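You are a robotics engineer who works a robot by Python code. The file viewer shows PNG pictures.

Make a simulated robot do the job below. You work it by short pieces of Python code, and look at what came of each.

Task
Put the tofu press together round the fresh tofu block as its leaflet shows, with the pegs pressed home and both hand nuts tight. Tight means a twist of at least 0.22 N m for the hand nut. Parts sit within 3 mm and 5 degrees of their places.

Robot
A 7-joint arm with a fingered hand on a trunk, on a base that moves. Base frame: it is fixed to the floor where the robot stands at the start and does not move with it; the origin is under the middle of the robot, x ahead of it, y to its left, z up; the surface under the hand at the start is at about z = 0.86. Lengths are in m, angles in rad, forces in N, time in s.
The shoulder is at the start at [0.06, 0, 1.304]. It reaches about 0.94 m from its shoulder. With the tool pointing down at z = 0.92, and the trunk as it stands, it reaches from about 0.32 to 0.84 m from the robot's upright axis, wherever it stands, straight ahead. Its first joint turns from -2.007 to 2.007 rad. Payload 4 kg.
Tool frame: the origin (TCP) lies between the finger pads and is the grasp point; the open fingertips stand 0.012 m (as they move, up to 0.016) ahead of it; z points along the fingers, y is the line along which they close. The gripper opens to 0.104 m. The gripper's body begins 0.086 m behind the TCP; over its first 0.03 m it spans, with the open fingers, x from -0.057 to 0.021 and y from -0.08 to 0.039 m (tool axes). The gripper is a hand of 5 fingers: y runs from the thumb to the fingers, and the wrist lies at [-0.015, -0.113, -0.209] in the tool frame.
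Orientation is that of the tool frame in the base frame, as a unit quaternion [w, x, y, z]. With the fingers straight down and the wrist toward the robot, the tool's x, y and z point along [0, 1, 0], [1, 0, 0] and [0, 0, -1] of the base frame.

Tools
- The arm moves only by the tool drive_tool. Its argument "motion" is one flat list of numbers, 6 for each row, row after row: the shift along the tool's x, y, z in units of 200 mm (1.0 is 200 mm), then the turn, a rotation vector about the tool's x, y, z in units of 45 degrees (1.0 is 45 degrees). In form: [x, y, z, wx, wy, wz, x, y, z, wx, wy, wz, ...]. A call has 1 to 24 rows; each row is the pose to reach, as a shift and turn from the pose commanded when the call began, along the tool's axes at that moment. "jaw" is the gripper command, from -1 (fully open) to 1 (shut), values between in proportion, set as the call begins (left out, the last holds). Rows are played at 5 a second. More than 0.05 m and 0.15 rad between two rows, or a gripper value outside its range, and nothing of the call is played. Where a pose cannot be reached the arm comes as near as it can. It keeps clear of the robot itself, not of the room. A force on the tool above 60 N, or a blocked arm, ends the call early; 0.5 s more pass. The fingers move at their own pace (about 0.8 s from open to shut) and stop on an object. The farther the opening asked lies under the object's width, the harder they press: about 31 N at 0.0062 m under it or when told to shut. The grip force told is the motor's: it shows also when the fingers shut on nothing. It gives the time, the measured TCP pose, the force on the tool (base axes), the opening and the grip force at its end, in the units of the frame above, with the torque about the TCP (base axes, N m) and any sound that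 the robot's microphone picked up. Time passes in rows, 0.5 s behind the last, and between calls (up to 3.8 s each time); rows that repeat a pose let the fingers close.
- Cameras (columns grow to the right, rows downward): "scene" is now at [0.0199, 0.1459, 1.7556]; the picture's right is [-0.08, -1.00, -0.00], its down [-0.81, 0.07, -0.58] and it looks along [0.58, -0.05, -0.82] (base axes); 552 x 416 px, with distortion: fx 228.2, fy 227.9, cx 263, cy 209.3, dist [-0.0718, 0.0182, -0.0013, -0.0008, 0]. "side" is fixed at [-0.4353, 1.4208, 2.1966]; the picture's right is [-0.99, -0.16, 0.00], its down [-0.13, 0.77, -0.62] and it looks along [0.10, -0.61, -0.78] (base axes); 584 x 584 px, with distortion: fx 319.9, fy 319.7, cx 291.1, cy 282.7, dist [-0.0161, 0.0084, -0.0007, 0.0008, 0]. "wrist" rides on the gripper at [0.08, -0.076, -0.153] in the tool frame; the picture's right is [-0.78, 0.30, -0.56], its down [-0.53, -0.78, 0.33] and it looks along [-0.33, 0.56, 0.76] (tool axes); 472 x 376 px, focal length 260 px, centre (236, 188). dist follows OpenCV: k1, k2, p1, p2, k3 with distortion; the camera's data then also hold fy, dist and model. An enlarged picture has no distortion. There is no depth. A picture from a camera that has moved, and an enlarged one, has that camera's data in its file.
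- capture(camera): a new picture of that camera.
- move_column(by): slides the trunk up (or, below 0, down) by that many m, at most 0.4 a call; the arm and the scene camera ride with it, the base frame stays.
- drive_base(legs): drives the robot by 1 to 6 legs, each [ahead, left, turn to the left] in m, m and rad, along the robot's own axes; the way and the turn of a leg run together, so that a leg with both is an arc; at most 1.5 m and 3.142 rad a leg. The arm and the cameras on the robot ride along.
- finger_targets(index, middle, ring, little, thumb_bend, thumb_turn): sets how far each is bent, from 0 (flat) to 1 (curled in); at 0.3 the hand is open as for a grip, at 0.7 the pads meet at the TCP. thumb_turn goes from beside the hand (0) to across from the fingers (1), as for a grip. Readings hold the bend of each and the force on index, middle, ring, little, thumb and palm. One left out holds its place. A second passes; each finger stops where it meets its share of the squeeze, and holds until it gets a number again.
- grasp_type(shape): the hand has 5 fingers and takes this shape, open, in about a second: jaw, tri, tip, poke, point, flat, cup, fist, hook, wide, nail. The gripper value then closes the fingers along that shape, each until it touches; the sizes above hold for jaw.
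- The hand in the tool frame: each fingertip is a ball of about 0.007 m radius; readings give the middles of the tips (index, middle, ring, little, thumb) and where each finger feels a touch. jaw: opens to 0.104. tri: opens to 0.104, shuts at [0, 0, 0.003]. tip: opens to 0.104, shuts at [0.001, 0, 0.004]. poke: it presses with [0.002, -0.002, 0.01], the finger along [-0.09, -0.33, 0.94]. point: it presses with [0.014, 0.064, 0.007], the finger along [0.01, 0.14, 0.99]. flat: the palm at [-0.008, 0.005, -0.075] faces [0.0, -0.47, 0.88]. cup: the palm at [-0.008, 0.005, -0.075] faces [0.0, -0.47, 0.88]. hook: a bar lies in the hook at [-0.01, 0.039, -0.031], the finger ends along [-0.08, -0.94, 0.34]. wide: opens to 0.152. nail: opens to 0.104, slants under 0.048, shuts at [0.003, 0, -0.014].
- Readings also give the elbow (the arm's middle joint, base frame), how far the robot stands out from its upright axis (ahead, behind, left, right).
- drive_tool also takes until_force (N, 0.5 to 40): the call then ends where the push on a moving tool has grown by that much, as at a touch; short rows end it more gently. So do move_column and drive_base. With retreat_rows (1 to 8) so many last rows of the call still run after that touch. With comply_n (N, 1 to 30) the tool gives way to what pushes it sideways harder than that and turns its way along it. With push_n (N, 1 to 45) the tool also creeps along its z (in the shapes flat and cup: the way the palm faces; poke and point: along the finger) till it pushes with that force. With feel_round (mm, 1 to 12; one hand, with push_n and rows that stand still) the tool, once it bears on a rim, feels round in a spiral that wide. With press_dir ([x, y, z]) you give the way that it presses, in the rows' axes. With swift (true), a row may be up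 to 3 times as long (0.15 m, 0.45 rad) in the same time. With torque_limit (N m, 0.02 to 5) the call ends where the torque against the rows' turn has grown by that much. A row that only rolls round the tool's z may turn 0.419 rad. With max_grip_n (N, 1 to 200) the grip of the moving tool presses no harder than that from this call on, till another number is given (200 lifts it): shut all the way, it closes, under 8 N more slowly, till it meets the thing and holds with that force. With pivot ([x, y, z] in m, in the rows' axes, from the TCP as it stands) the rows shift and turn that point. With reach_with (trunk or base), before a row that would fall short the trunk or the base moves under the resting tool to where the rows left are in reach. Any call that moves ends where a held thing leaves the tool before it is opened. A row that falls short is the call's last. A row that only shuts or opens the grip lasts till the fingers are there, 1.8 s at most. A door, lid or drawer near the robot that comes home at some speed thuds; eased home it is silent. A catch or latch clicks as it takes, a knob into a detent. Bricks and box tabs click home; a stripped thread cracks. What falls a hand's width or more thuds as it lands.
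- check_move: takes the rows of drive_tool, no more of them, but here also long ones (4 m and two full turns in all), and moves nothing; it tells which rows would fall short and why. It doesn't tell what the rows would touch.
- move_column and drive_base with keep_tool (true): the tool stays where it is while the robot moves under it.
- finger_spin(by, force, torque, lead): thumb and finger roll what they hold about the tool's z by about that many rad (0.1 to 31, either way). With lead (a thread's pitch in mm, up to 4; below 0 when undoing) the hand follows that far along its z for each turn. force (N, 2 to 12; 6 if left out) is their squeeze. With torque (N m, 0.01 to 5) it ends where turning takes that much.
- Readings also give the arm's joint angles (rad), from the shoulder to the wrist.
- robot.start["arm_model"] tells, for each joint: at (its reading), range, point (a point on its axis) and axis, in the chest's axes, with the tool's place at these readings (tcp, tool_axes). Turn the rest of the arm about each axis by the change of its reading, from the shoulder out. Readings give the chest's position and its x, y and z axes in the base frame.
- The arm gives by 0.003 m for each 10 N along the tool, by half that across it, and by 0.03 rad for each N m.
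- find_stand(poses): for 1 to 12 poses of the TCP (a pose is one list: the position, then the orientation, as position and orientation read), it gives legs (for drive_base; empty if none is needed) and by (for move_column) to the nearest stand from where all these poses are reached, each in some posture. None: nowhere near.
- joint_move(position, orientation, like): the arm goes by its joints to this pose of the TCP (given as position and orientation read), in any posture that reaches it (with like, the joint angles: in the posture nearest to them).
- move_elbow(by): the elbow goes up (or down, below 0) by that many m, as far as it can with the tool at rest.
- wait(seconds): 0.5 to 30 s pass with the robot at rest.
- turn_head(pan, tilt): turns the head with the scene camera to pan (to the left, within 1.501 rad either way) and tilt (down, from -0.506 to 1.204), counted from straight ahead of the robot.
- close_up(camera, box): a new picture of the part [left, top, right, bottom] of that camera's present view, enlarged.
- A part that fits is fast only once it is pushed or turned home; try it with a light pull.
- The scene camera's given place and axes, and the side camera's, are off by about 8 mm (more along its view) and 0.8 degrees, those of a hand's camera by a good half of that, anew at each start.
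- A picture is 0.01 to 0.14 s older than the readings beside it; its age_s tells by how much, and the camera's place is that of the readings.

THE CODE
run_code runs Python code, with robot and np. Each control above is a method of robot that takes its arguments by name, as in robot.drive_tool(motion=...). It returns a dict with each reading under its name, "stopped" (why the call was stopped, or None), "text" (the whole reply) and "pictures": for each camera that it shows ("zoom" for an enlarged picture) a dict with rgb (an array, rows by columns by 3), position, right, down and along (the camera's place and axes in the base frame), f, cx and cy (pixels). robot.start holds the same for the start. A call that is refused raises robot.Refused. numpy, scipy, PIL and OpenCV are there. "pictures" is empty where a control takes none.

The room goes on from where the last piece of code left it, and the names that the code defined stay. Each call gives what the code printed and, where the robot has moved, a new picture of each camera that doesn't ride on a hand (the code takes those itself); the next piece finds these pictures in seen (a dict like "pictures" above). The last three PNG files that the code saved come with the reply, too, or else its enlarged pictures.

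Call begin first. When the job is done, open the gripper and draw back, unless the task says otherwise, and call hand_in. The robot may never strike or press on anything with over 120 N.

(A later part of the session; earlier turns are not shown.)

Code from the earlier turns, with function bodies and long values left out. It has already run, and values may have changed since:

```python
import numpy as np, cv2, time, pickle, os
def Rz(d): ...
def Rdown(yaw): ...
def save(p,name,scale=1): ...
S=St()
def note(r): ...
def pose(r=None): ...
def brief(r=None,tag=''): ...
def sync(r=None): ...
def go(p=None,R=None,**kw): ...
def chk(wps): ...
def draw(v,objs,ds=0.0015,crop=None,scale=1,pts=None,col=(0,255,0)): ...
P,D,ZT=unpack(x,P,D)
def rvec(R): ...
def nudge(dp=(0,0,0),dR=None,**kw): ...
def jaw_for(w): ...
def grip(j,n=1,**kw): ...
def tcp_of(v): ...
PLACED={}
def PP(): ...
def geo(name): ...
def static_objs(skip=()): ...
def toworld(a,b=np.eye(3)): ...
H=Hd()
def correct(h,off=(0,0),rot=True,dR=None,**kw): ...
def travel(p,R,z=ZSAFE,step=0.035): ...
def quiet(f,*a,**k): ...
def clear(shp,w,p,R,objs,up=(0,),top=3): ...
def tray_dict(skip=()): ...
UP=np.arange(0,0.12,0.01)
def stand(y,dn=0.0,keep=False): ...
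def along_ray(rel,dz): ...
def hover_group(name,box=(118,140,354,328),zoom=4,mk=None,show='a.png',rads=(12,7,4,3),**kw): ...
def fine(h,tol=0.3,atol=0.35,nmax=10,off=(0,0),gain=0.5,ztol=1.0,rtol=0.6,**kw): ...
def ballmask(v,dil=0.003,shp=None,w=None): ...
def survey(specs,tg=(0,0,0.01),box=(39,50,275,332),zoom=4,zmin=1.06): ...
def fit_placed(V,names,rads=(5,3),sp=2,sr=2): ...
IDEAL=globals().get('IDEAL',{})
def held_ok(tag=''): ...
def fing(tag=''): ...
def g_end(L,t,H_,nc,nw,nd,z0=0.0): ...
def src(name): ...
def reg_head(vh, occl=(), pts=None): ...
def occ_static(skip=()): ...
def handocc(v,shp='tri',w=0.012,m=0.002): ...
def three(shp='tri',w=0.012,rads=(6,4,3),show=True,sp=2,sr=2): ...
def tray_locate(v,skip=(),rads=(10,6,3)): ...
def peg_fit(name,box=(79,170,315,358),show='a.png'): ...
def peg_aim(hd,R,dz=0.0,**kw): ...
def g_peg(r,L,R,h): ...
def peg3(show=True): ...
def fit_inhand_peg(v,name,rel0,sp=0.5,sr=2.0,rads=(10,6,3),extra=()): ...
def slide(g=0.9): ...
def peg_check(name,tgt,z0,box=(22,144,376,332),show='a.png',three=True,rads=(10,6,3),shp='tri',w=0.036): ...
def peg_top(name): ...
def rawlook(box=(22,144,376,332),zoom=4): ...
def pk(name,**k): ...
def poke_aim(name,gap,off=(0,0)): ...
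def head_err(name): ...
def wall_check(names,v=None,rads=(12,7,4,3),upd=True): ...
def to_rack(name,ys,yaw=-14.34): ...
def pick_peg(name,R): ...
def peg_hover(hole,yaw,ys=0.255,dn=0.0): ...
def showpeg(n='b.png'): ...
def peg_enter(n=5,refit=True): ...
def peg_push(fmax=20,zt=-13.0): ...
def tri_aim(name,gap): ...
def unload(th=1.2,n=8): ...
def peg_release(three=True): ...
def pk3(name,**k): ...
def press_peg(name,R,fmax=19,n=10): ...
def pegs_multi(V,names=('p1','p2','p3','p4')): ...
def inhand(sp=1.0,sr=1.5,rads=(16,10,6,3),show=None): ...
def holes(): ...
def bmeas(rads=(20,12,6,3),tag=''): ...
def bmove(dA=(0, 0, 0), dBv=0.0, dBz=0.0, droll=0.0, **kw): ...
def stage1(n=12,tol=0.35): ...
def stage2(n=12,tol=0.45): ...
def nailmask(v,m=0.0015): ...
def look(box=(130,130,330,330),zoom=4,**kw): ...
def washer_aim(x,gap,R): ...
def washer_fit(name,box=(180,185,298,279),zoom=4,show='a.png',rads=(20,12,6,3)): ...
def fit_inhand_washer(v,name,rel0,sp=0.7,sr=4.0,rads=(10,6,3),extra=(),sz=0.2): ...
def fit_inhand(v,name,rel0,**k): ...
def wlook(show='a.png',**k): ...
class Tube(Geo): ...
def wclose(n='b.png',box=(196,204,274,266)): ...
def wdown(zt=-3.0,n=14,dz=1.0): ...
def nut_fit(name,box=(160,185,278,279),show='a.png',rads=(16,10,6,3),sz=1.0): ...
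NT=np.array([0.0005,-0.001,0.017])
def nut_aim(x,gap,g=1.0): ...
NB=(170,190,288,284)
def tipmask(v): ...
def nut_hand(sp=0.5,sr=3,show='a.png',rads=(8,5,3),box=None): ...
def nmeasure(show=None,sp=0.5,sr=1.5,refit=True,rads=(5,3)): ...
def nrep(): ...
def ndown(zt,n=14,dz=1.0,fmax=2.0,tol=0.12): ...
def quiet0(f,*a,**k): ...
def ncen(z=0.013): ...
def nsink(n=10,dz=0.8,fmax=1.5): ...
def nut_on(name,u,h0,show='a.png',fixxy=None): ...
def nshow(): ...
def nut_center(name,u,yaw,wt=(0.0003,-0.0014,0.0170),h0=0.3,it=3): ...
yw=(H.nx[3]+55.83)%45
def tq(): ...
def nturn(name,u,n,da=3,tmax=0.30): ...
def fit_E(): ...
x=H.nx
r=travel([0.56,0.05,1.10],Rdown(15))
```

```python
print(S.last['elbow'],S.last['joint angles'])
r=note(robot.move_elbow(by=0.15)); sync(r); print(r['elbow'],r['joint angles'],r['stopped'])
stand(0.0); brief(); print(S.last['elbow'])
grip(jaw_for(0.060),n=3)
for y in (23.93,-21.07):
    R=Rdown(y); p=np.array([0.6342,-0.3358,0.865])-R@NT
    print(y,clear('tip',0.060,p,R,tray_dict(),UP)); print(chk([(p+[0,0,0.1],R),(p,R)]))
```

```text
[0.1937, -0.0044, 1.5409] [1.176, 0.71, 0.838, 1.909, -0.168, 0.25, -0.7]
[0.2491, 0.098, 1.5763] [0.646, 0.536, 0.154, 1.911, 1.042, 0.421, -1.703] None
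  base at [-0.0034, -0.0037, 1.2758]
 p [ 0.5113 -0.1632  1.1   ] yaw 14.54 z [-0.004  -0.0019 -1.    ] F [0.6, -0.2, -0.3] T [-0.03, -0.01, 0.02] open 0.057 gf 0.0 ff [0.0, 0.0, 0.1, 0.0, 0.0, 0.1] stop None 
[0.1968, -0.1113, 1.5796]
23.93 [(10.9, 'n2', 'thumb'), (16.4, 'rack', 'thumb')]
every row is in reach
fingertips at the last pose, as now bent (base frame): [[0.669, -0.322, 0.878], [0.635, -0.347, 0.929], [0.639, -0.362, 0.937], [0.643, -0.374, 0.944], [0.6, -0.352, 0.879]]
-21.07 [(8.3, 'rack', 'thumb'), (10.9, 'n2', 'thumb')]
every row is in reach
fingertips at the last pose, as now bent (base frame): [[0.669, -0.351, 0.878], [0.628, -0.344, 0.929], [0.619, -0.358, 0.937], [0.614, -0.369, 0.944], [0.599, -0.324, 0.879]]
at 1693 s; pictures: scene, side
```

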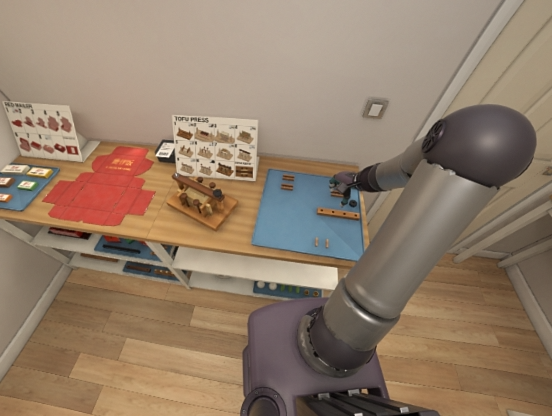

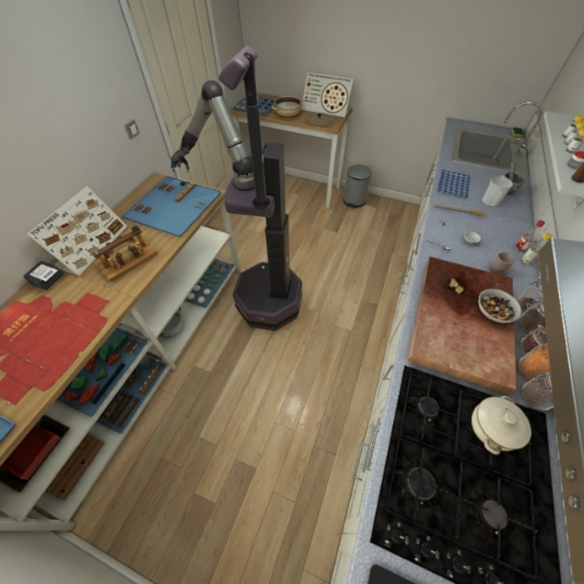

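```python
grip(jaw_for(0.056),n=3)
P['n2']=np.array([0.6342,-0.3358,-21.07]); R=Rdown(-21.07); p=np.array([0.6342,-0.3358,0.865])-R@NT
travel(p,R,z=1.09); r=go(p+[0,0,0.08],R,step=0.02,hold=1); brief(); print(S.last['elbow'],S.last['joint angles'])
x=nut_fit('n2',(140,200,258,294),show='b.png'); P['n2']=np.array([x[0],x[1],x[3]])
nut_aim(x,0.025); brief()
x=nut_fit('n2',(160,195,278,289),rads=(10,6,3)); P['n2']=np.array([x[0],x[1],x[3]])
```

```text
p [ 0.6333 -0.3361  0.9628] yaw -21.03 z [-0.0028  0.0005 -1.    ] F [0.7, -0.3, -0.2] T [-0.01, -0.01, 0.04] open 0.0545 gf 0.1 ff [0.1, 0.0, 0.0, 0.1, 0.0, 0.0] stop None 
[0.3279, -0.1681, 1.4234] [0.538, 1.127, -0.072, 1.26, 0.991, 0.208, -1.105]
  fit: n 344 median px 0.48 in 1px 0.80
  nut [  0.6342  -0.335    0.8656 -21.5825] in tool [ 0.09  0.21 95.21] sd [0.06 0.12 0.26 0.23]
 p [ 0.6351 -0.3379  0.9086] yaw -21.51 z [ 0.0044  0.0006 -1.    ] F [0.0, 0.0, -0.3] T [0.02, -0.02, -0.03] open 0.0545 gf 0.0 ff [0.0, 0.0, 0.1, 0.1, 0.0, 0.0] stop None 
  fit: n 332 median px 0.66 in 1px 0.64
  nut [  0.6341  -0.3353   0.8662 -21.3549] in tool [ 0.03 -1.57 41.75] sd [0.06 0.12 0.2  0.23]
at 1701 s; pictures: scene, side, b.png, a.png
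```

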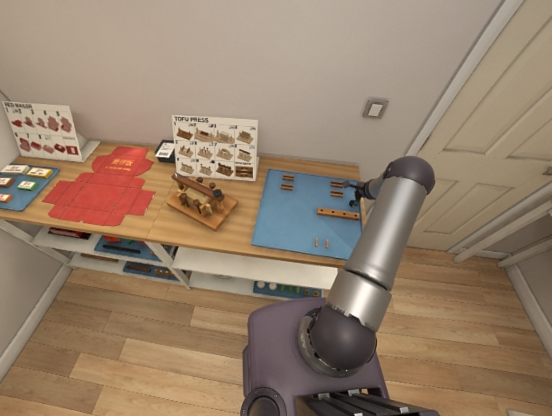

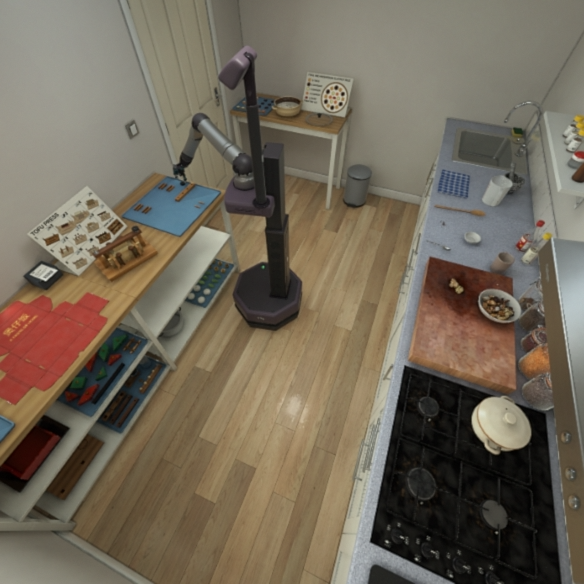

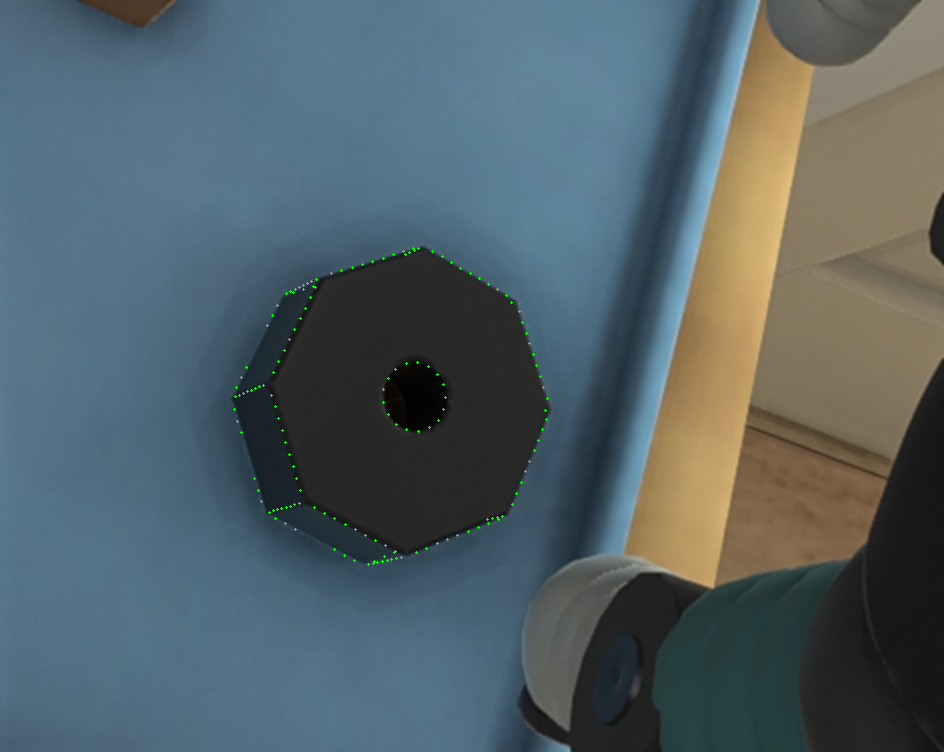

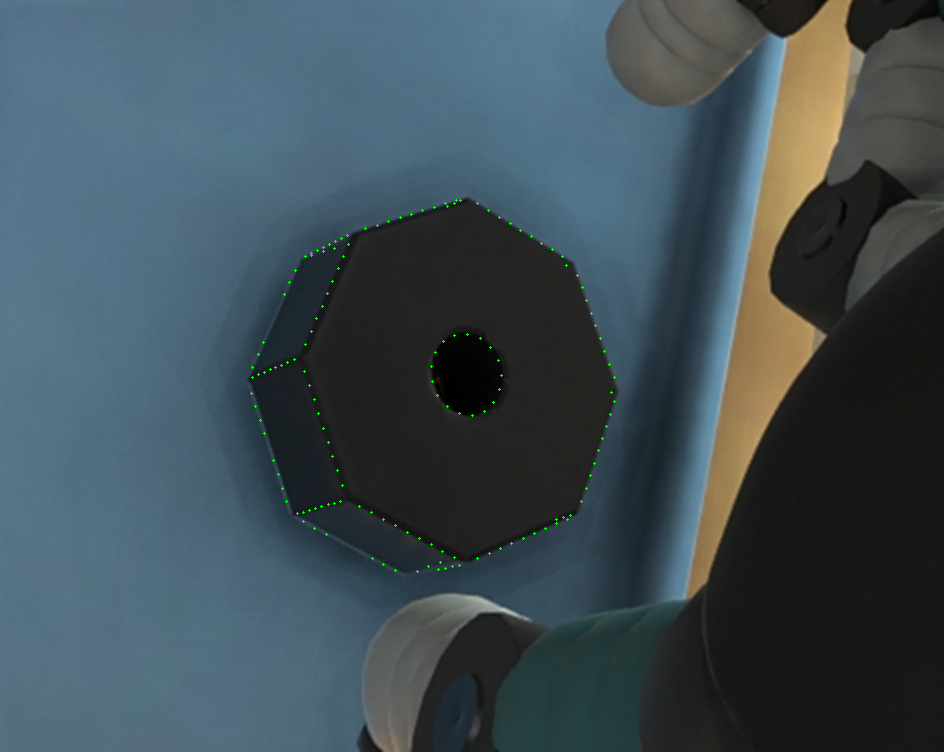

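```python
NT=np.array([0.0005,-0.0012,0.0165])
nut_aim(x,0.008); brief()
x=nut_fit('n2',NB,rads=(10,6,3),show=None); P['n2']=np.array([x[0],x[1],x[3]])
nut_aim(x,0.0); brief()
x=nut_fit('n2',NB,rads=(10,6,3)); P['n2']=np.array([x[0],x[1],x[3]])
if np.abs(H.wt-NT).max()>0.0007:
    nut_aim(x,0.0,0.6); brief(); x=nut_fit('n2',NB,rads=(10,6,3)); P['n2']=np.array([x[0],x[1],x[3]])
```

```text
p [ 0.6347 -0.3383  0.8918] yaw -21.60 z [-0.0066 -0.0045 -1.    ] F [0.6, -0.3, 0.3] T [0.01, 0.01, 0.01] open 0.0545 gf 0.0 ff [0.0, 0.1, 0.1, 0.0, 0.0, 0.0] stop None 
  fit: n 313 median px 0.88 in 1px 0.61
  nut [  0.6337  -0.3365   0.8649 -21.5081] in tool [ 1.22 -1.09 25.65] sd [0.06 0.13 0.2  0.26]
 p [ 0.6357 -0.3391  0.8828] yaw -21.51 z [-0.0017 -0.0011 -1.    ] F [1.1, 0.0, 1.1] T [0.01, -0.02, 0.0] open 0.0545 gf 0.1 ff [0.0, 0.0, 0.0, 0.0, 0.1, 0.1] stop None 
  fit: n 289 median px 0.65 in 1px 0.57
  nut [  0.6343  -0.3361   0.8652 -21.4383] in tool [ 0.52 -1.34 16.68] sd [0.06 0.11 0.19 0.24]
at 1703 s; pictures: scene, side, a.png
```

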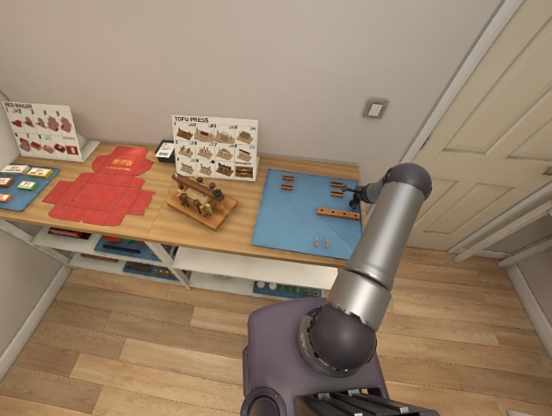

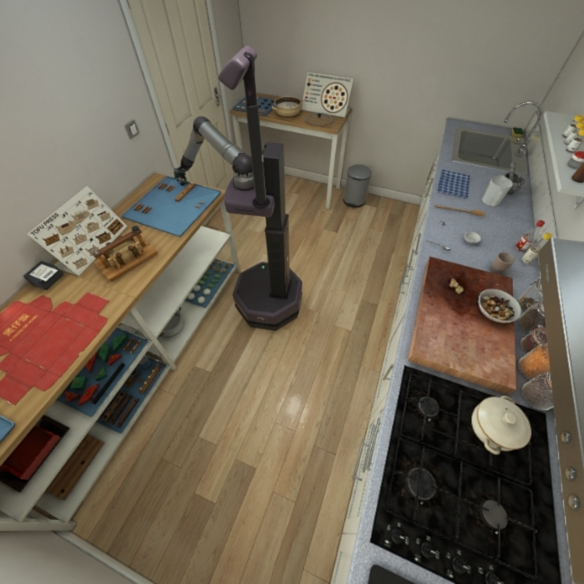

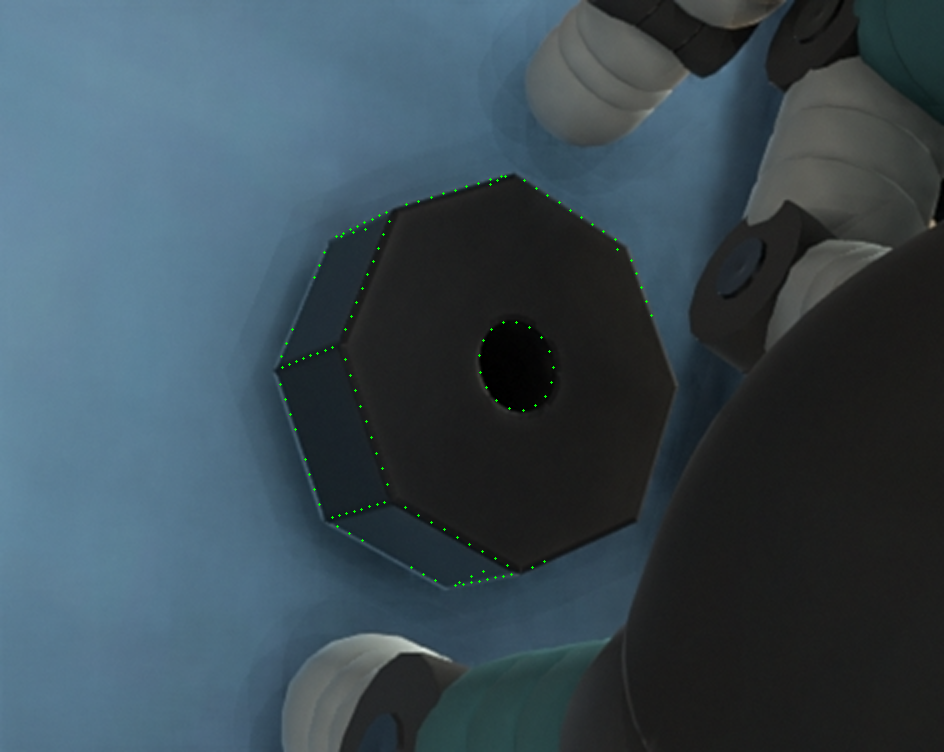

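```python
r=grip(1,n=8,max_grip_n=14); brief(); print(r['touch'])
x=nut_fit('n2',NB,rads=(8,5,3),show=None)
t,Rt=tcp_of(H.v); H.name='n2'; H.rel=(H.wt,Rt.T@Rz(H.x[3]))
r=nudge([0,0,0.004],step=0.002,hold=2); brief(); nut_hand(sp=1,show=None)
r=nudge([0,0,0.03],step=0.008,hold=2); brief(); nut_hand(sp=1); print(r['touch'])
```

```text
p [ 0.636  -0.3392  0.8829] yaw -21.51 z [ 0.0006 -0.0044 -1.    ] F [-0.11, 0.01, 0.0] T [-0.02, 0.0, -0.04] open 0.0296 gf 13.7 ff [12.9, 0.0, 0.0, 0.1, 12.9, 0.1] stop None 
[[-0.0001, 0.0172, 0.0041], None, None, None, [0.0002, -0.0174, 0.0027]]
  fit: n 172 median px 0.71 in 1px 0.62
  nut [  0.6359  -0.3373   0.8651 -22.2493] in tool [-0.    0.37 16.9 ] sd [0.12 0.2  0.33 0.22]
 p [ 0.6355 -0.3383  0.887 ] yaw -21.51 z [ 0.0006 -0.0044 -1.    ] F [-0.13, 0.23, 0.07] T [0.0, 0.03, -0.02] open 0.0296 gf 14.0 ff [12.9, 0.0, 0.1, 0.0, 12.9, 0.0] stop None 
  fit: n 200 median px 0.48 in 1px 0.77
  in hand change mm [-0.34  0.7   0.86] deg [0.92 0.11 0.79] sd [0.17 0.27 0.3  0.49 0.45 0.32]
  in tool [ 0.52 -0.2  16.04] axis in tool (deg) [-0.94  0.47]
 p [ 0.6373 -0.3371  0.9158] yaw -21.51 z [-0.0005 -0.0028 -1.    ] F [-0.47, -0.05, -0.39] T [-0.01, -0.03, -0.04] open 0.0296 gf 13.9 ff [13.0, 0.0, 0.0, 0.0, 13.0, 0.1] stop None 
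  fit: n 198 median px 0.21 in 1px 0.70
  in hand change mm [-0.35  0.07  0.63] deg [-1.36  0.47 -0.18] sd [0.16 0.24 0.26 0.48 0.46 0.29]
  in tool [ 0.46 -0.55 15.41] axis in tool (deg) [0.49 0.41]
[[-0.0001, 0.0163, 0.003], None, None, None, [0.0001, -0.0178, 0.0027]]
at 1708 s; pictures: scene, side, a.png
```

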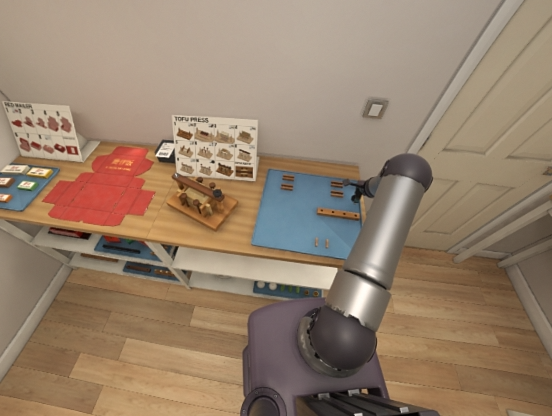

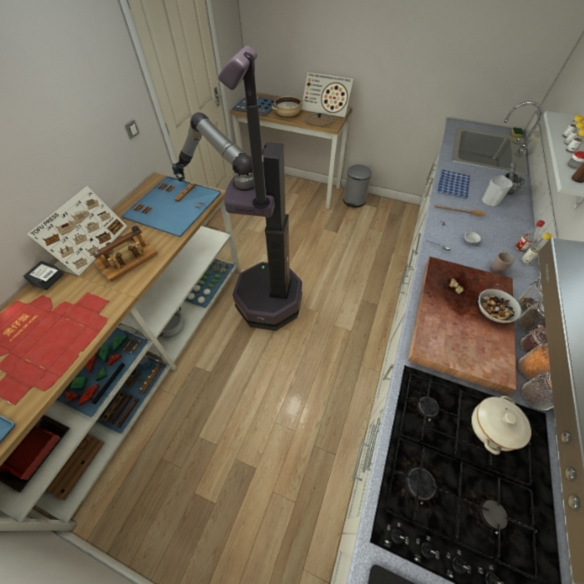

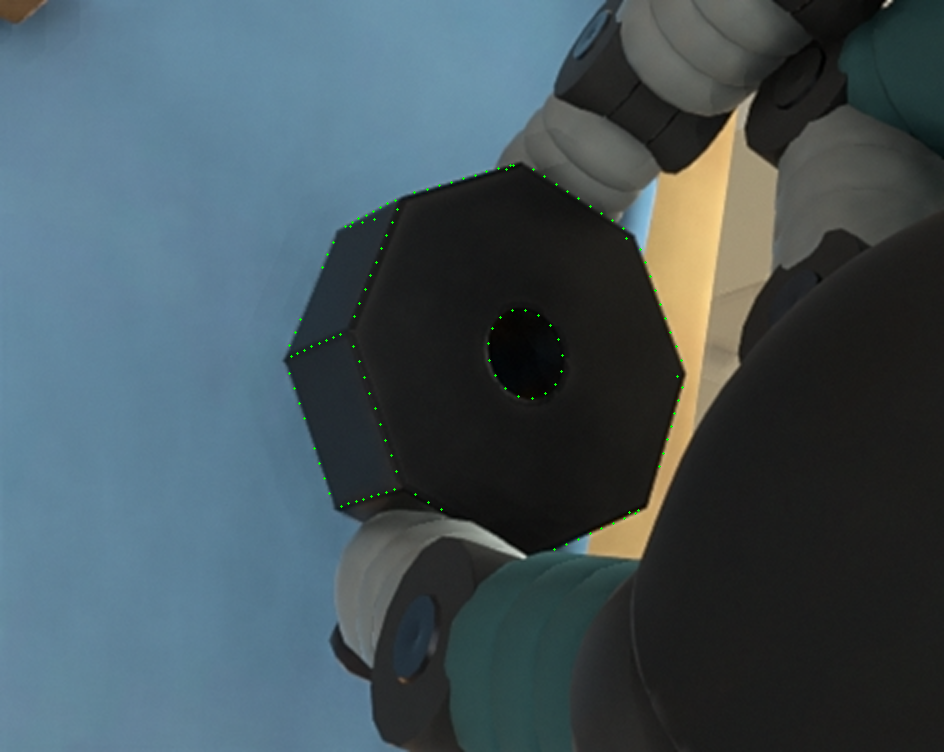

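```python
P.pop('n2',None)
r=travel([0.55,-0.08,1.10],Rdown(10),z=1.10); brief(); nut_hand(show=None)
stand(0.37); brief(); print(S.last['elbow'],S.last['joint angles'])
H.tgt=(np.array([0.115,0,0.1142]),np.eye(3))
pw=toworld(H.tgt[0])[0]; print(pw)
print(chk([([pw[0],pw[1],1.09],Rdown(60)),([pw[0],pw[1],1.02],Rdown(60)),([pw[0],pw[1],1.02],Rdown(15))]))
r=travel([pw[0],pw[1],1.09],Rdown(60),z=1.10); r=go([pw[0],pw[1],1.09],hold=1); brief(); print(S.last['elbow'],S.last['joint angles'])
H.box=(62,185,298,373)
nut_hand(sp=1); quiet(nmeasure); nrep(); o=static_objs()+[(geo(H.name),H.T)]; save(draw(H.v,o),'b.png')
```

```text
p [ 0.5513 -0.0807  1.1023] yaw 10.07 z [ 0.  0. -1.] F [-0.2, -0.4, -0.1] T [-0.01, 0.0, 0.05] open 0.0297 gf 14.1 ff [12.8, 0.0, 0.1, 0.0, 12.8, 0.0] stop None 
  fit: n 199 median px 0.21 in 1px 0.70
  in hand change mm [-0.04  0.04  0.01] deg [0.09 0.16 0.05] sd [0.2  0.15 0.22 0.41 0.46 0.3 ]
  in tool [ 0.51 -0.58 15.4 ] axis in tool (deg) [0.37 0.55]
  base at [0.0894, 0.3648, 1.276]
 p [0.643  0.2903 1.1019] yaw 10.14 z [ 0.0028  0.0002 -1.    ] F [0.4, -0.5, -0.3] T [-0.01, -0.02, 0.02] open 0.0299 gf 14.1 ff [13.0, 0.0, 0.2, 0.0, 13.0, 0.1] stop None 
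[0.3087, 0.2884, 1.5776] [0.431, 0.531, 0.18, 1.92, 1.054, 0.222, -1.463]
[0.755  0.4761 1.0051]
every row is in reach
fingertips at the last pose, as now bent (base frame): [[0.777, 0.481, 1.016], [0.756, 0.466, 1.078], [0.758, 0.45, 1.086], [0.76, 0.438, 1.091], [0.734, 0.47, 1.017]]
 p [0.7555 0.4734 1.0882] yaw 59.87 z [-0.003  -0.0033 -1.    ] F [-0.7, 0.0, 0.0] T [0.03, -0.03, -0.02] open 0.0299 gf 13.7 ff [13.0, 0.0, 0.1, 0.1, 13.0, 0.1] stop None 
[0.4217, 0.3388, 1.494] [0.098, 0.897, 0.169, 1.278, 0.644, 0.74, -1.494]
  fit: n 195 median px 0.16 in 1px 0.75
  in hand change mm [ 0.12 -0.06  0.04] deg [ 0.17 -0.31  0.73] sd [0.25 0.15 0.27 0.45 0.5  0.29]
  in tool [ 0.38 -0.57 15.36] axis in tool (deg) [0.56 0.24]
  in hand change mm [-0.01 -0.01  0.02] deg [-0.01 -0.    0.03] sd [0.21 0.13 0.22 0.42 0.44 0.29]
 err [ 0.04  0.32 67.54] [-0.94  0.5   0.  ] in tool [ 0.38 -0.58 15.34] [0.57 0.24] touch mid [-0.05 -0.35  3.6 ] F None ff 13.0 13.0
at 1719 s; pictures: scene, side, a.png, b.png
```

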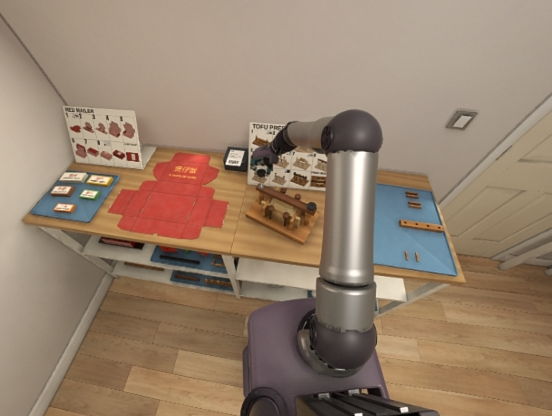

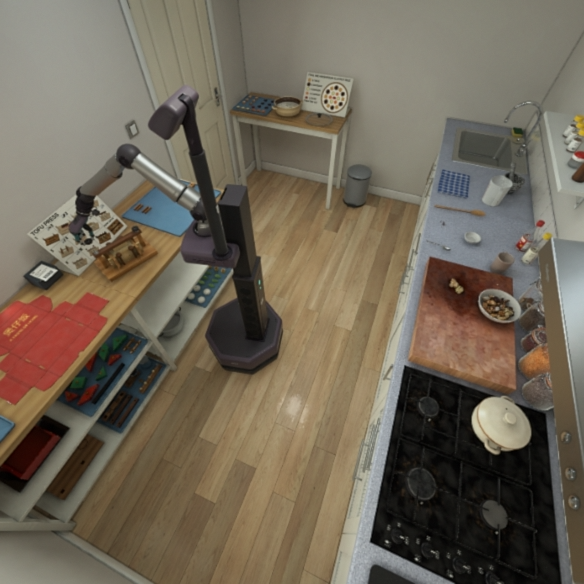

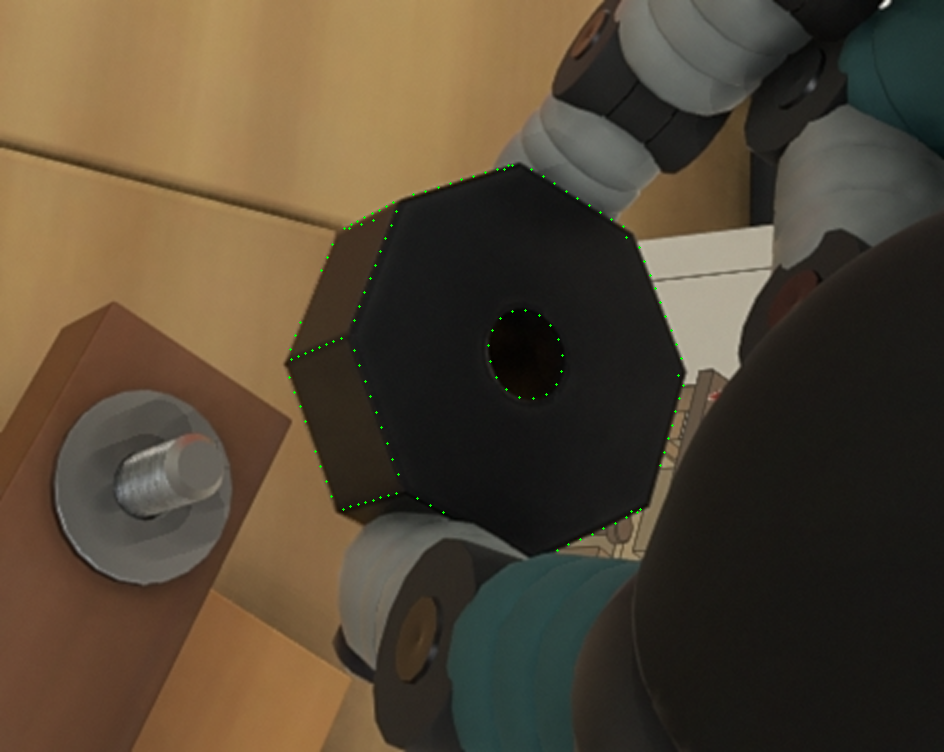

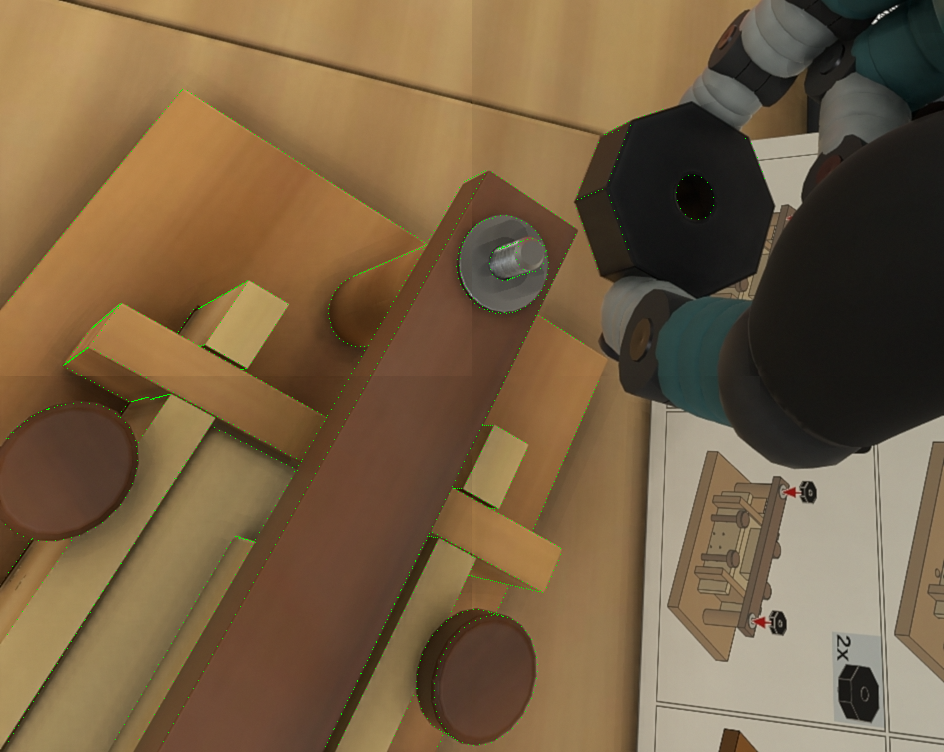

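```python
OFF=np.array([-0.3,0.6])
def ndown(zt,n=14,dz=1.0,fmax=2.0,tol=0.15):
    for i in range(n):
        e=H.e[0]; c=ncen(0.008)-OFF
        if e[2]<zt+0.3: return True
        big=np.abs(c).max()>0.7 and e[2]>15.5 and e[2]<19
        d=np.r_[-0.4*c*(np.abs(c)>tol),0 if big else -min(dz,e[2]-zt)]/1000
        r=nudge(PP()[1]@d,step=0.002,hold=3); quiet0(nmeasure); nrep()
        if r['mean force'][2]>fmax or np.abs(H.e[1][:2]).max()>3.5 or np.linalg.norm(r['mean force'][:2])>2: return False
    return False
correct(0.028,off=OFF/1000,rot=True,step=0.008); quiet0(nmeasure); nrep()
correct(0.025,off=OFF/1000,rot=False); quiet0(nmeasure); nrep()
print(ndown(18,dz=2.0,n=6))
nmeasure(show='a.png')
```

```text
err [ 0.69 -0.57 30.89] [ 0.38 -0.03  0.  ] in tool [ 0.85 -0.56 15.45] [0.26 0.19] touch mid [ 0.  -0.4  2.8] F None ff 12.9 12.9
 err [ 0.08  2.78 24.4 ] [0.37 0.03 0.  ] in tool [ 0.67 -0.62 15.39] [0.2  0.25] touch mid [-0.05 -0.5   3.25] F None ff 12.9 12.9
 err [-1.12  0.91 21.75] [ 0.42  0.13 -0.  ] in tool [ 0.63 -0.61 15.44] [0.14 0.39] touch mid [-0.35 -0.2   3.35] F [-0.13, 0.08, -0.61] ff 12.9 12.9
 err [-0.86 -0.25 19.05] [ 0.45  0.21 -0.  ] in tool [ 0.62 -0.6  15.46] [0.11 0.44] touch mid [ 0.15 -0.65  3.85] F [0.09, -0.17, -0.23] ff 12.9 12.9
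 err [-0.62  0.56 17.87] [ 0.48  0.15 -0.  ] in tool [ 0.6  -0.59 15.49] [0.13 0.43] touch mid [-0.15 -0.85  3.2 ] F [-0.03, -0.3, -0.22] ff 12.9 12.9
True
  fit: n 991 median px 0.47 in 1px 0.73
  view corr [[-1.31  0.44 -0.78 -2.78 -4.07 -0.18]]
  fit: n 198 median px 0.24 in 1px 0.74
  in hand change mm [ 0.01  0.   -0.  ] deg [ 0.   -0.01  0.01] sd [0.21 0.12 0.22 0.4  0.45 0.26]
at 1724 s; pictures: scene, side, a.png
```

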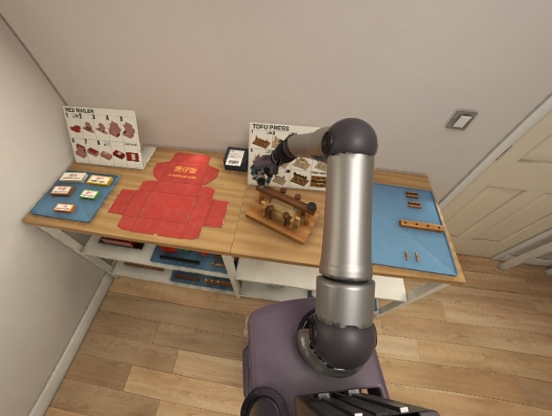

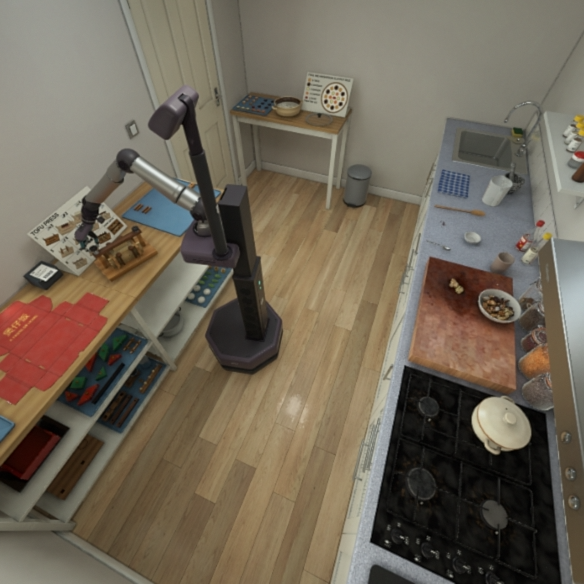

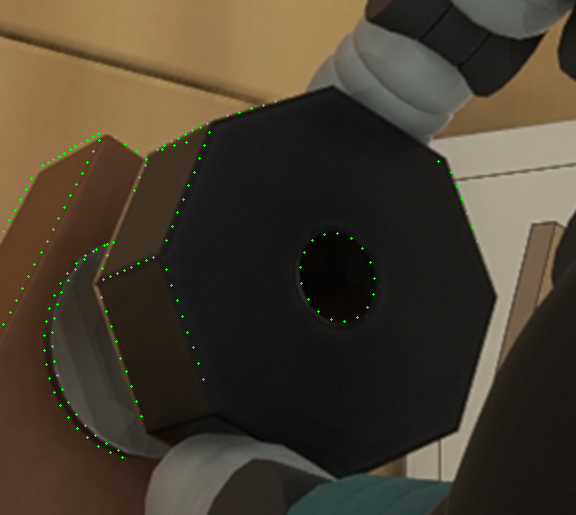

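```python
print(ndown(5,dz=1.0,n=15,fmax=1.3))
nmeasure(show='a.png'); print(S.last['position'],S.cp)
```

```text
err [-0.51  1.64 16.79] [ 0.47  0.17 -0.  ] in tool [ 0.6  -0.58 15.5 ] [0.13 0.43] touch mid [-0.3  -0.2   3.85] F [0.27, 0.13, -0.54] ff 12.9 12.9
 err [-0.2   0.49 16.78] [ 0.45  0.19 -0.  ] in tool [ 0.59 -0.58 15.5 ] [0.13 0.44] touch mid [-0.25  0.15  3.6 ] F [0.09, 0.29, -0.48] ff 12.9 12.9
 err [ 0.59  0.86 15.95] [ 0.43  0.18 -0.  ] in tool [ 0.6  -0.58 15.5 ] [0.14 0.41] touch mid [-0.55 -0.5   3.4 ] F [-0.25, 0.0, -0.22] ff 12.9 13.0
 err [ 0.51  0.83 15.98] [ 0.43  0.17 -0.  ] in tool [ 0.59 -0.58 15.5 ] [0.14 0.4 ] touch mid [-0.05 -1.15  3.55] F [0.37, -0.49, -0.34] ff 12.9 12.8
 err [-0.12  1.02 16.71] [ 0.43  0.19 -0.  ] in tool [ 0.59 -0.58 15.5 ] [0.13 0.42] touch mid [-0.25 -0.5   4.  ] F [0.29, -0.2, -0.11] ff 12.9 13.0
 err [-0.36  0.58 15.08] [ 0.17  0.15 -0.  ] in tool [ 0.5  -0.57 15.49] [0.43 0.41] touch mid [ 0.2  -0.05  3.  ] F [-0.17, 0.24, -0.27] ff 13.1 12.9
 err [-0.53  0.78 14.45] [-1.24 -0.05  0.  ] in tool [ 0.1  -0.44 15.27] [1.83 0.36] touch mid [ 0.1  -0.4   3.85] F [0.78, 0.86, -0.16] ff 13.8 12.7
 err [-0.43  0.48 12.39] [-0.96  0.1   0.  ] in tool [ 0.04 -0.36 15.45] [1.55 0.48] touch mid [-0.7  -0.3   3.55] F [1.19, 0.97, 0.16] ff 13.8 12.7
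 err [-0.35  0.48 11.5 ] [-0.37  0.09  0.  ] in tool [ 0.17 -0.33 15.54] [0.95 0.4 ] touch mid [-0.15 -0.2   3.3 ] F [0.79, 0.41, 0.03] ff 13.6 12.8
 err [-0.35  0.44 10.55] [ 0.12  0.09 -0.  ] in tool [ 0.3  -0.33 15.56] [0.46 0.38] touch mid [-0.55 -0.35  3.1 ] F [0.27, 0.81, -0.11] ff 13.6 12.8
 err [-0.34  0.27  9.68] [ 0.31  0.14 -0.  ] in tool [ 0.36 -0.35 15.54] [0.28 0.41] touch mid [ 0.15 -0.45  3.3 ] F [0.44, 0.83, -0.23] ff 13.7 12.7
 err [-0.34  0.16  8.83] [ 0.39  0.16 -0.  ] in tool [ 0.4  -0.37 15.5 ] [0.18 0.41] touch mid [-0.3  -0.7   3.45] F [0.49, 0.67, -0.16] ff 13.6 12.7
 err [-0.34  0.02  8.02] [ 0.52  0.19 -0.  ] in tool [ 0.44 -0.37 15.49] [0.05 0.43] touch mid [ 0.3  -0.55  3.4 ] F [0.04, 0.68, 0.04] ff 13.6 12.9
 err [-0.05  0.18  6.41] [ 0.83  0.19 -0.  ] in tool [ 0.59 -0.44 15.45] [-0.23  0.41] touch mid [ 0.  -0.9  3.9] F [-0.38, 0.46, -0.11] ff 13.4 12.7
 err [-0.06  0.75  5.56] [-0.53 -0.87 -0.  ] in tool [ 0.6  -0.22 14.99] [ 1.15 -0.53] touch mid [ 0.4  -0.5   3.45] F [1.25, 1.28, -0.84] ff 13.9 12.1
False
  fit: n 932 median px 0.51 in 1px 0.73
  view corr [[-0.79 -0.31 -1.24 -3.26 -4.23 -2.14]]
  fit: n 203 median px 0.36 in 1px 0.78
  in hand change mm [0.01 0.01 0.03] deg [ 0.05 -0.13 -0.  ] sd [0.21 0.13 0.23 0.42 0.44 0.26]
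[0.7552, 0.4733, 1.0269] [0.7534 0.4751 1.0275]
at 1738 s; pictures: scene, side, a.png
```

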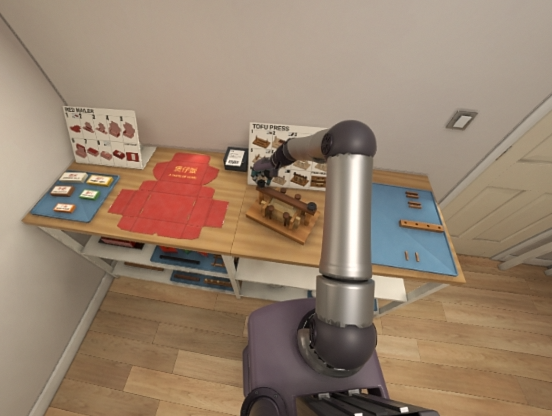

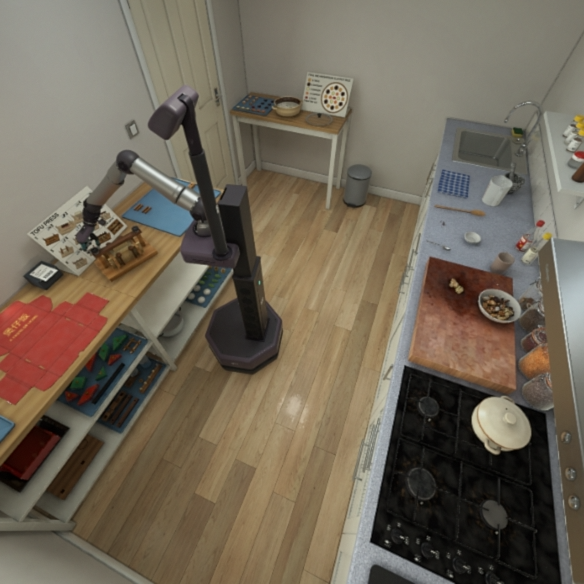

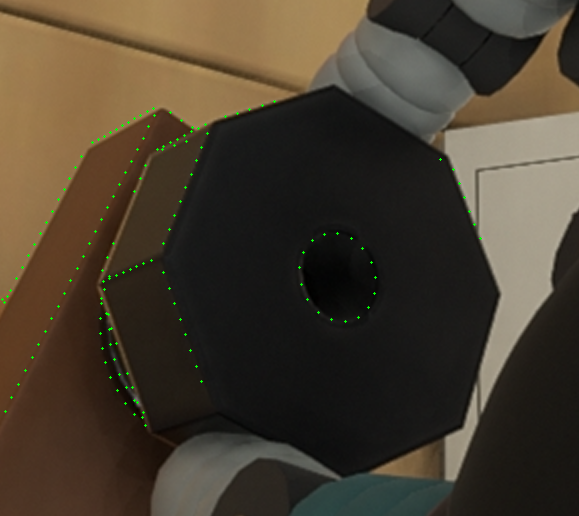

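```python
nsink(n=3,dz=0.7,fmax=1.0)
```

```text
err [0.05 0.7  5.47] [-0.59 -1.1  -0.01] in tool [ 0.56 -0.45 15.01] [ 1.24 -0.78] touch mid [-0.35 -0.55  3.2 ] F [0.28, -0.36, -0.75] ff 12.6 13.2
    z 1.0268 cmd 1.0268 None
 err [0.08 0.75 5.45] [-0.4  -1.18 -0.01] in tool [ 0.22 -0.42 14.72] [ 1.04 -0.88] touch mid [-0.3 -0.8  3.4] F [1.65, -1.5, 1.17] ff 12.9 13.3
    z 1.0265 cmd 1.0261 None
at 1741 s; pictures: scene, side, 4248_zoom.png, 4249_zoom.png, 4250_zoom.png
```

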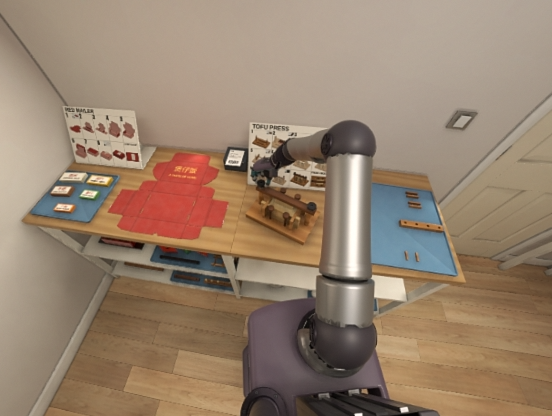

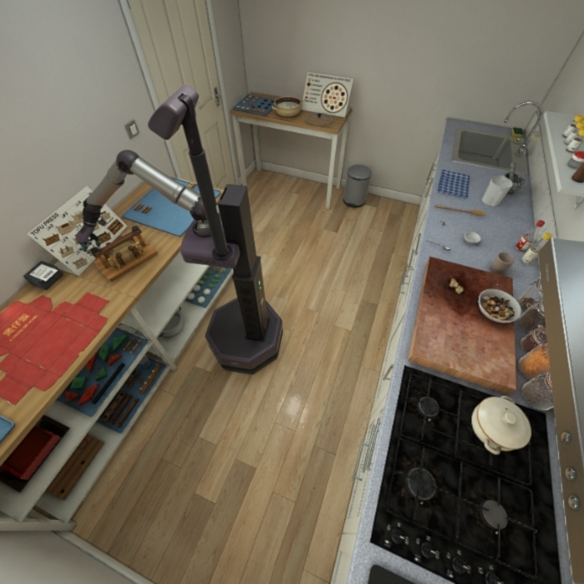

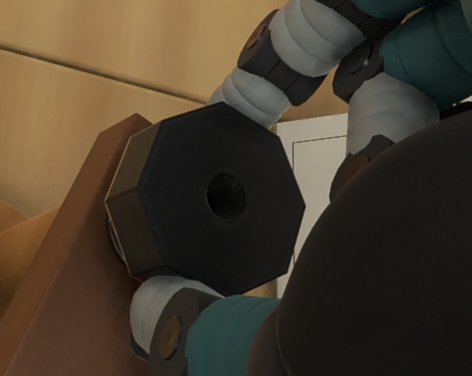

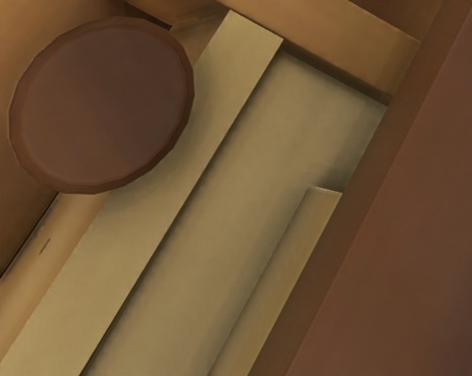

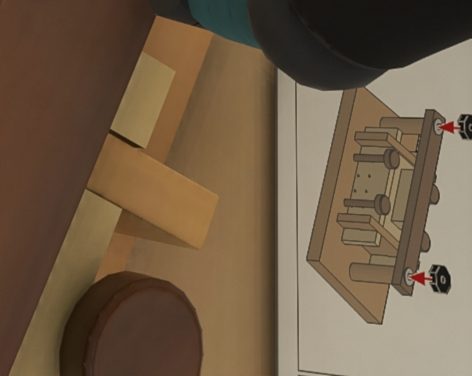

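```python
r=note(robot.finger_spin(by=3.0,force=6,torque=0.12,lead=1.5)); sync(r); print(r['text'].split('\n')[-3:],r['stopped'])
quiet0(nut_on,'n2',0.115,4.5,show=None); nshow()
if not r['stopped']:
    r=note(robot.finger_spin(by=10.0,force=6,torque=0.12,lead=1.5)); sync(r); print(r['text'].split('\n')[-3:],r['stopped'])
    quiet0(nut_on,'n2',0.115,2.0); nshow()
brief()
```

```text
['head pan, tilt: [-0.084, 0.955]', 'fingers rolled: 2.95', 'strokes: 5'] None
 nut xy [-0.3   0.78] h 5.08 yaw 27.9 tilt [-0.59 -0.14] in tool [-0.22 -1.18 14.18] tcp z 1.0256
['head pan, tilt: [-0.084, 0.955]', 'fingers rolled: 10.018', 'strokes: 16'] None
 nut xy [0.35 0.4 ] h 1.72 yaw 4.6 tilt [ 0.05 -0.01] in tool [-0.94 -0.55 14.46] tcp z 1.0229
 p [0.7555 0.4756 1.0229] yaw 59.98 z [-0.01    0.0089 -0.9999] F [-0.7, -1.81, 0.21] T [-0.02, -0.01, 0.0] open 0.0345 gf 0.0 ff [0.0, 0.1, 0.0, 0.1, 0.0, 0.0] stop None
at 1786 s; pictures: scene, side, a.png
```

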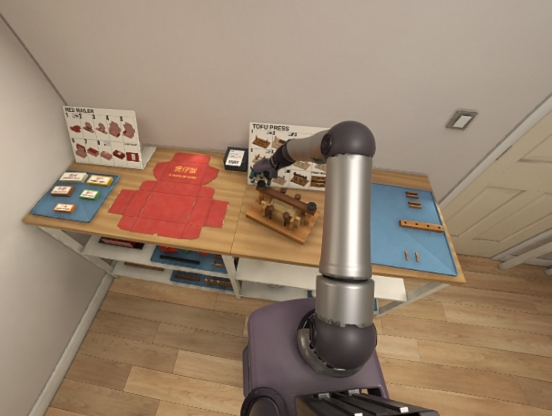

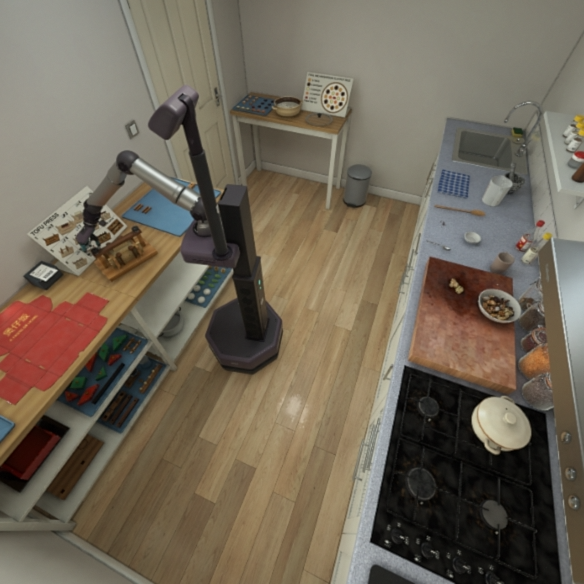

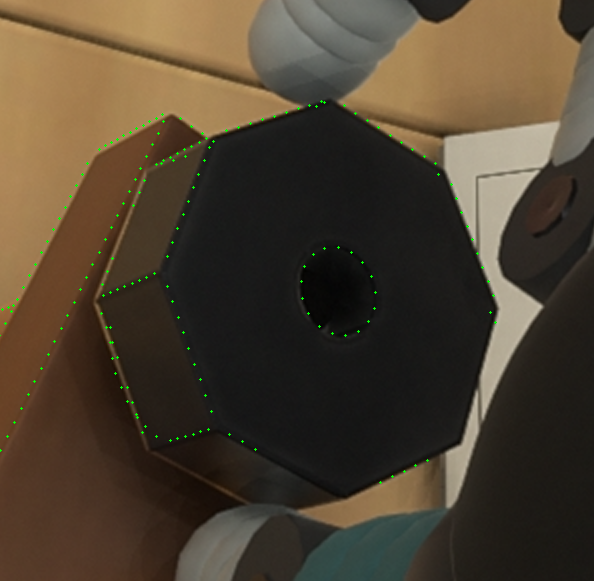

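```python
nudge([0,0,0.0012],step=0.002,hold=2)
r=note(robot.finger_spin(by=12.0,force=6,torque=0.12,lead=1.5)); sync(r); print(r['text'])
quiet0(nut_on,'n2',0.115,0.5); nshow(); brief()
```

```text
t: 1828.7
position: [0.7548, 0.4759, 1.0212]
orientation: [-0.005, 0.259, 0.966, 0.004]
ft_force: [-0.2, 0.4, 0.0]
mean force: [0.3, 0.07, 0.16]
ft_torque: [-0.01, 0.0, 0.03]
opening: 0.0302
gripper_force: 0.1
shape: tip
bend: [0.56, 0.95, 0.96, 0.98, 0.63, 1.0]
finger forces: [0.0, 0.1, 0.1, 0.0, 0.0, 0.0]
fingertips: [[0.0072, 0.0244, 0.0034], [-0.0085, -0.0042, -0.0495], [-0.0251, -0.0069, -0.0569], [-0.0358, -0.0066, -0.0654], [-0.0086, -0.0254, 0.0039]]
joint angles: [0.134, 1.031, 0.225, 1.267, 0.665, 0.651, -1.585]
elbow: [0.4463, 0.3258, 1.4597]
trunk travel left (down, up): [-0.856, 0.134]
robot x, y, heading: [0.0859, 0.3683, 0.004]
stands out: [0.733, 0.276, 0.276, 0.276]
chest position: [0.0911, 0.3675, 1.2774]
chest axes: [[1.0, 0.0017, -0.0021], [-0.0017, 1.0, -0.0006], [0.0021, 0.0006, 1.0]]
head pan, tilt: [-0.084, 0.955]
fingers rolled: 12.008
strokes: 20
 nut xy [0.25 0.29] h -0.23 yaw 27.2 tilt [-0.17  0.24] in tool [-1.02 -0.89 14.71] tcp z 1.0212
 p [0.7548 0.4759 1.0212] yaw 59.98 z [-0.0076  0.0103 -0.9999] F [0.3, 0.07, 0.16] T [-0.01, 0.0, 0.03] open 0.0302 gf 0.1 ff [0.0, 0.1, 0.1, 0.0, 0.0, 0.0] stop None
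at 1829 s; pictures: scene, side, a.png
```

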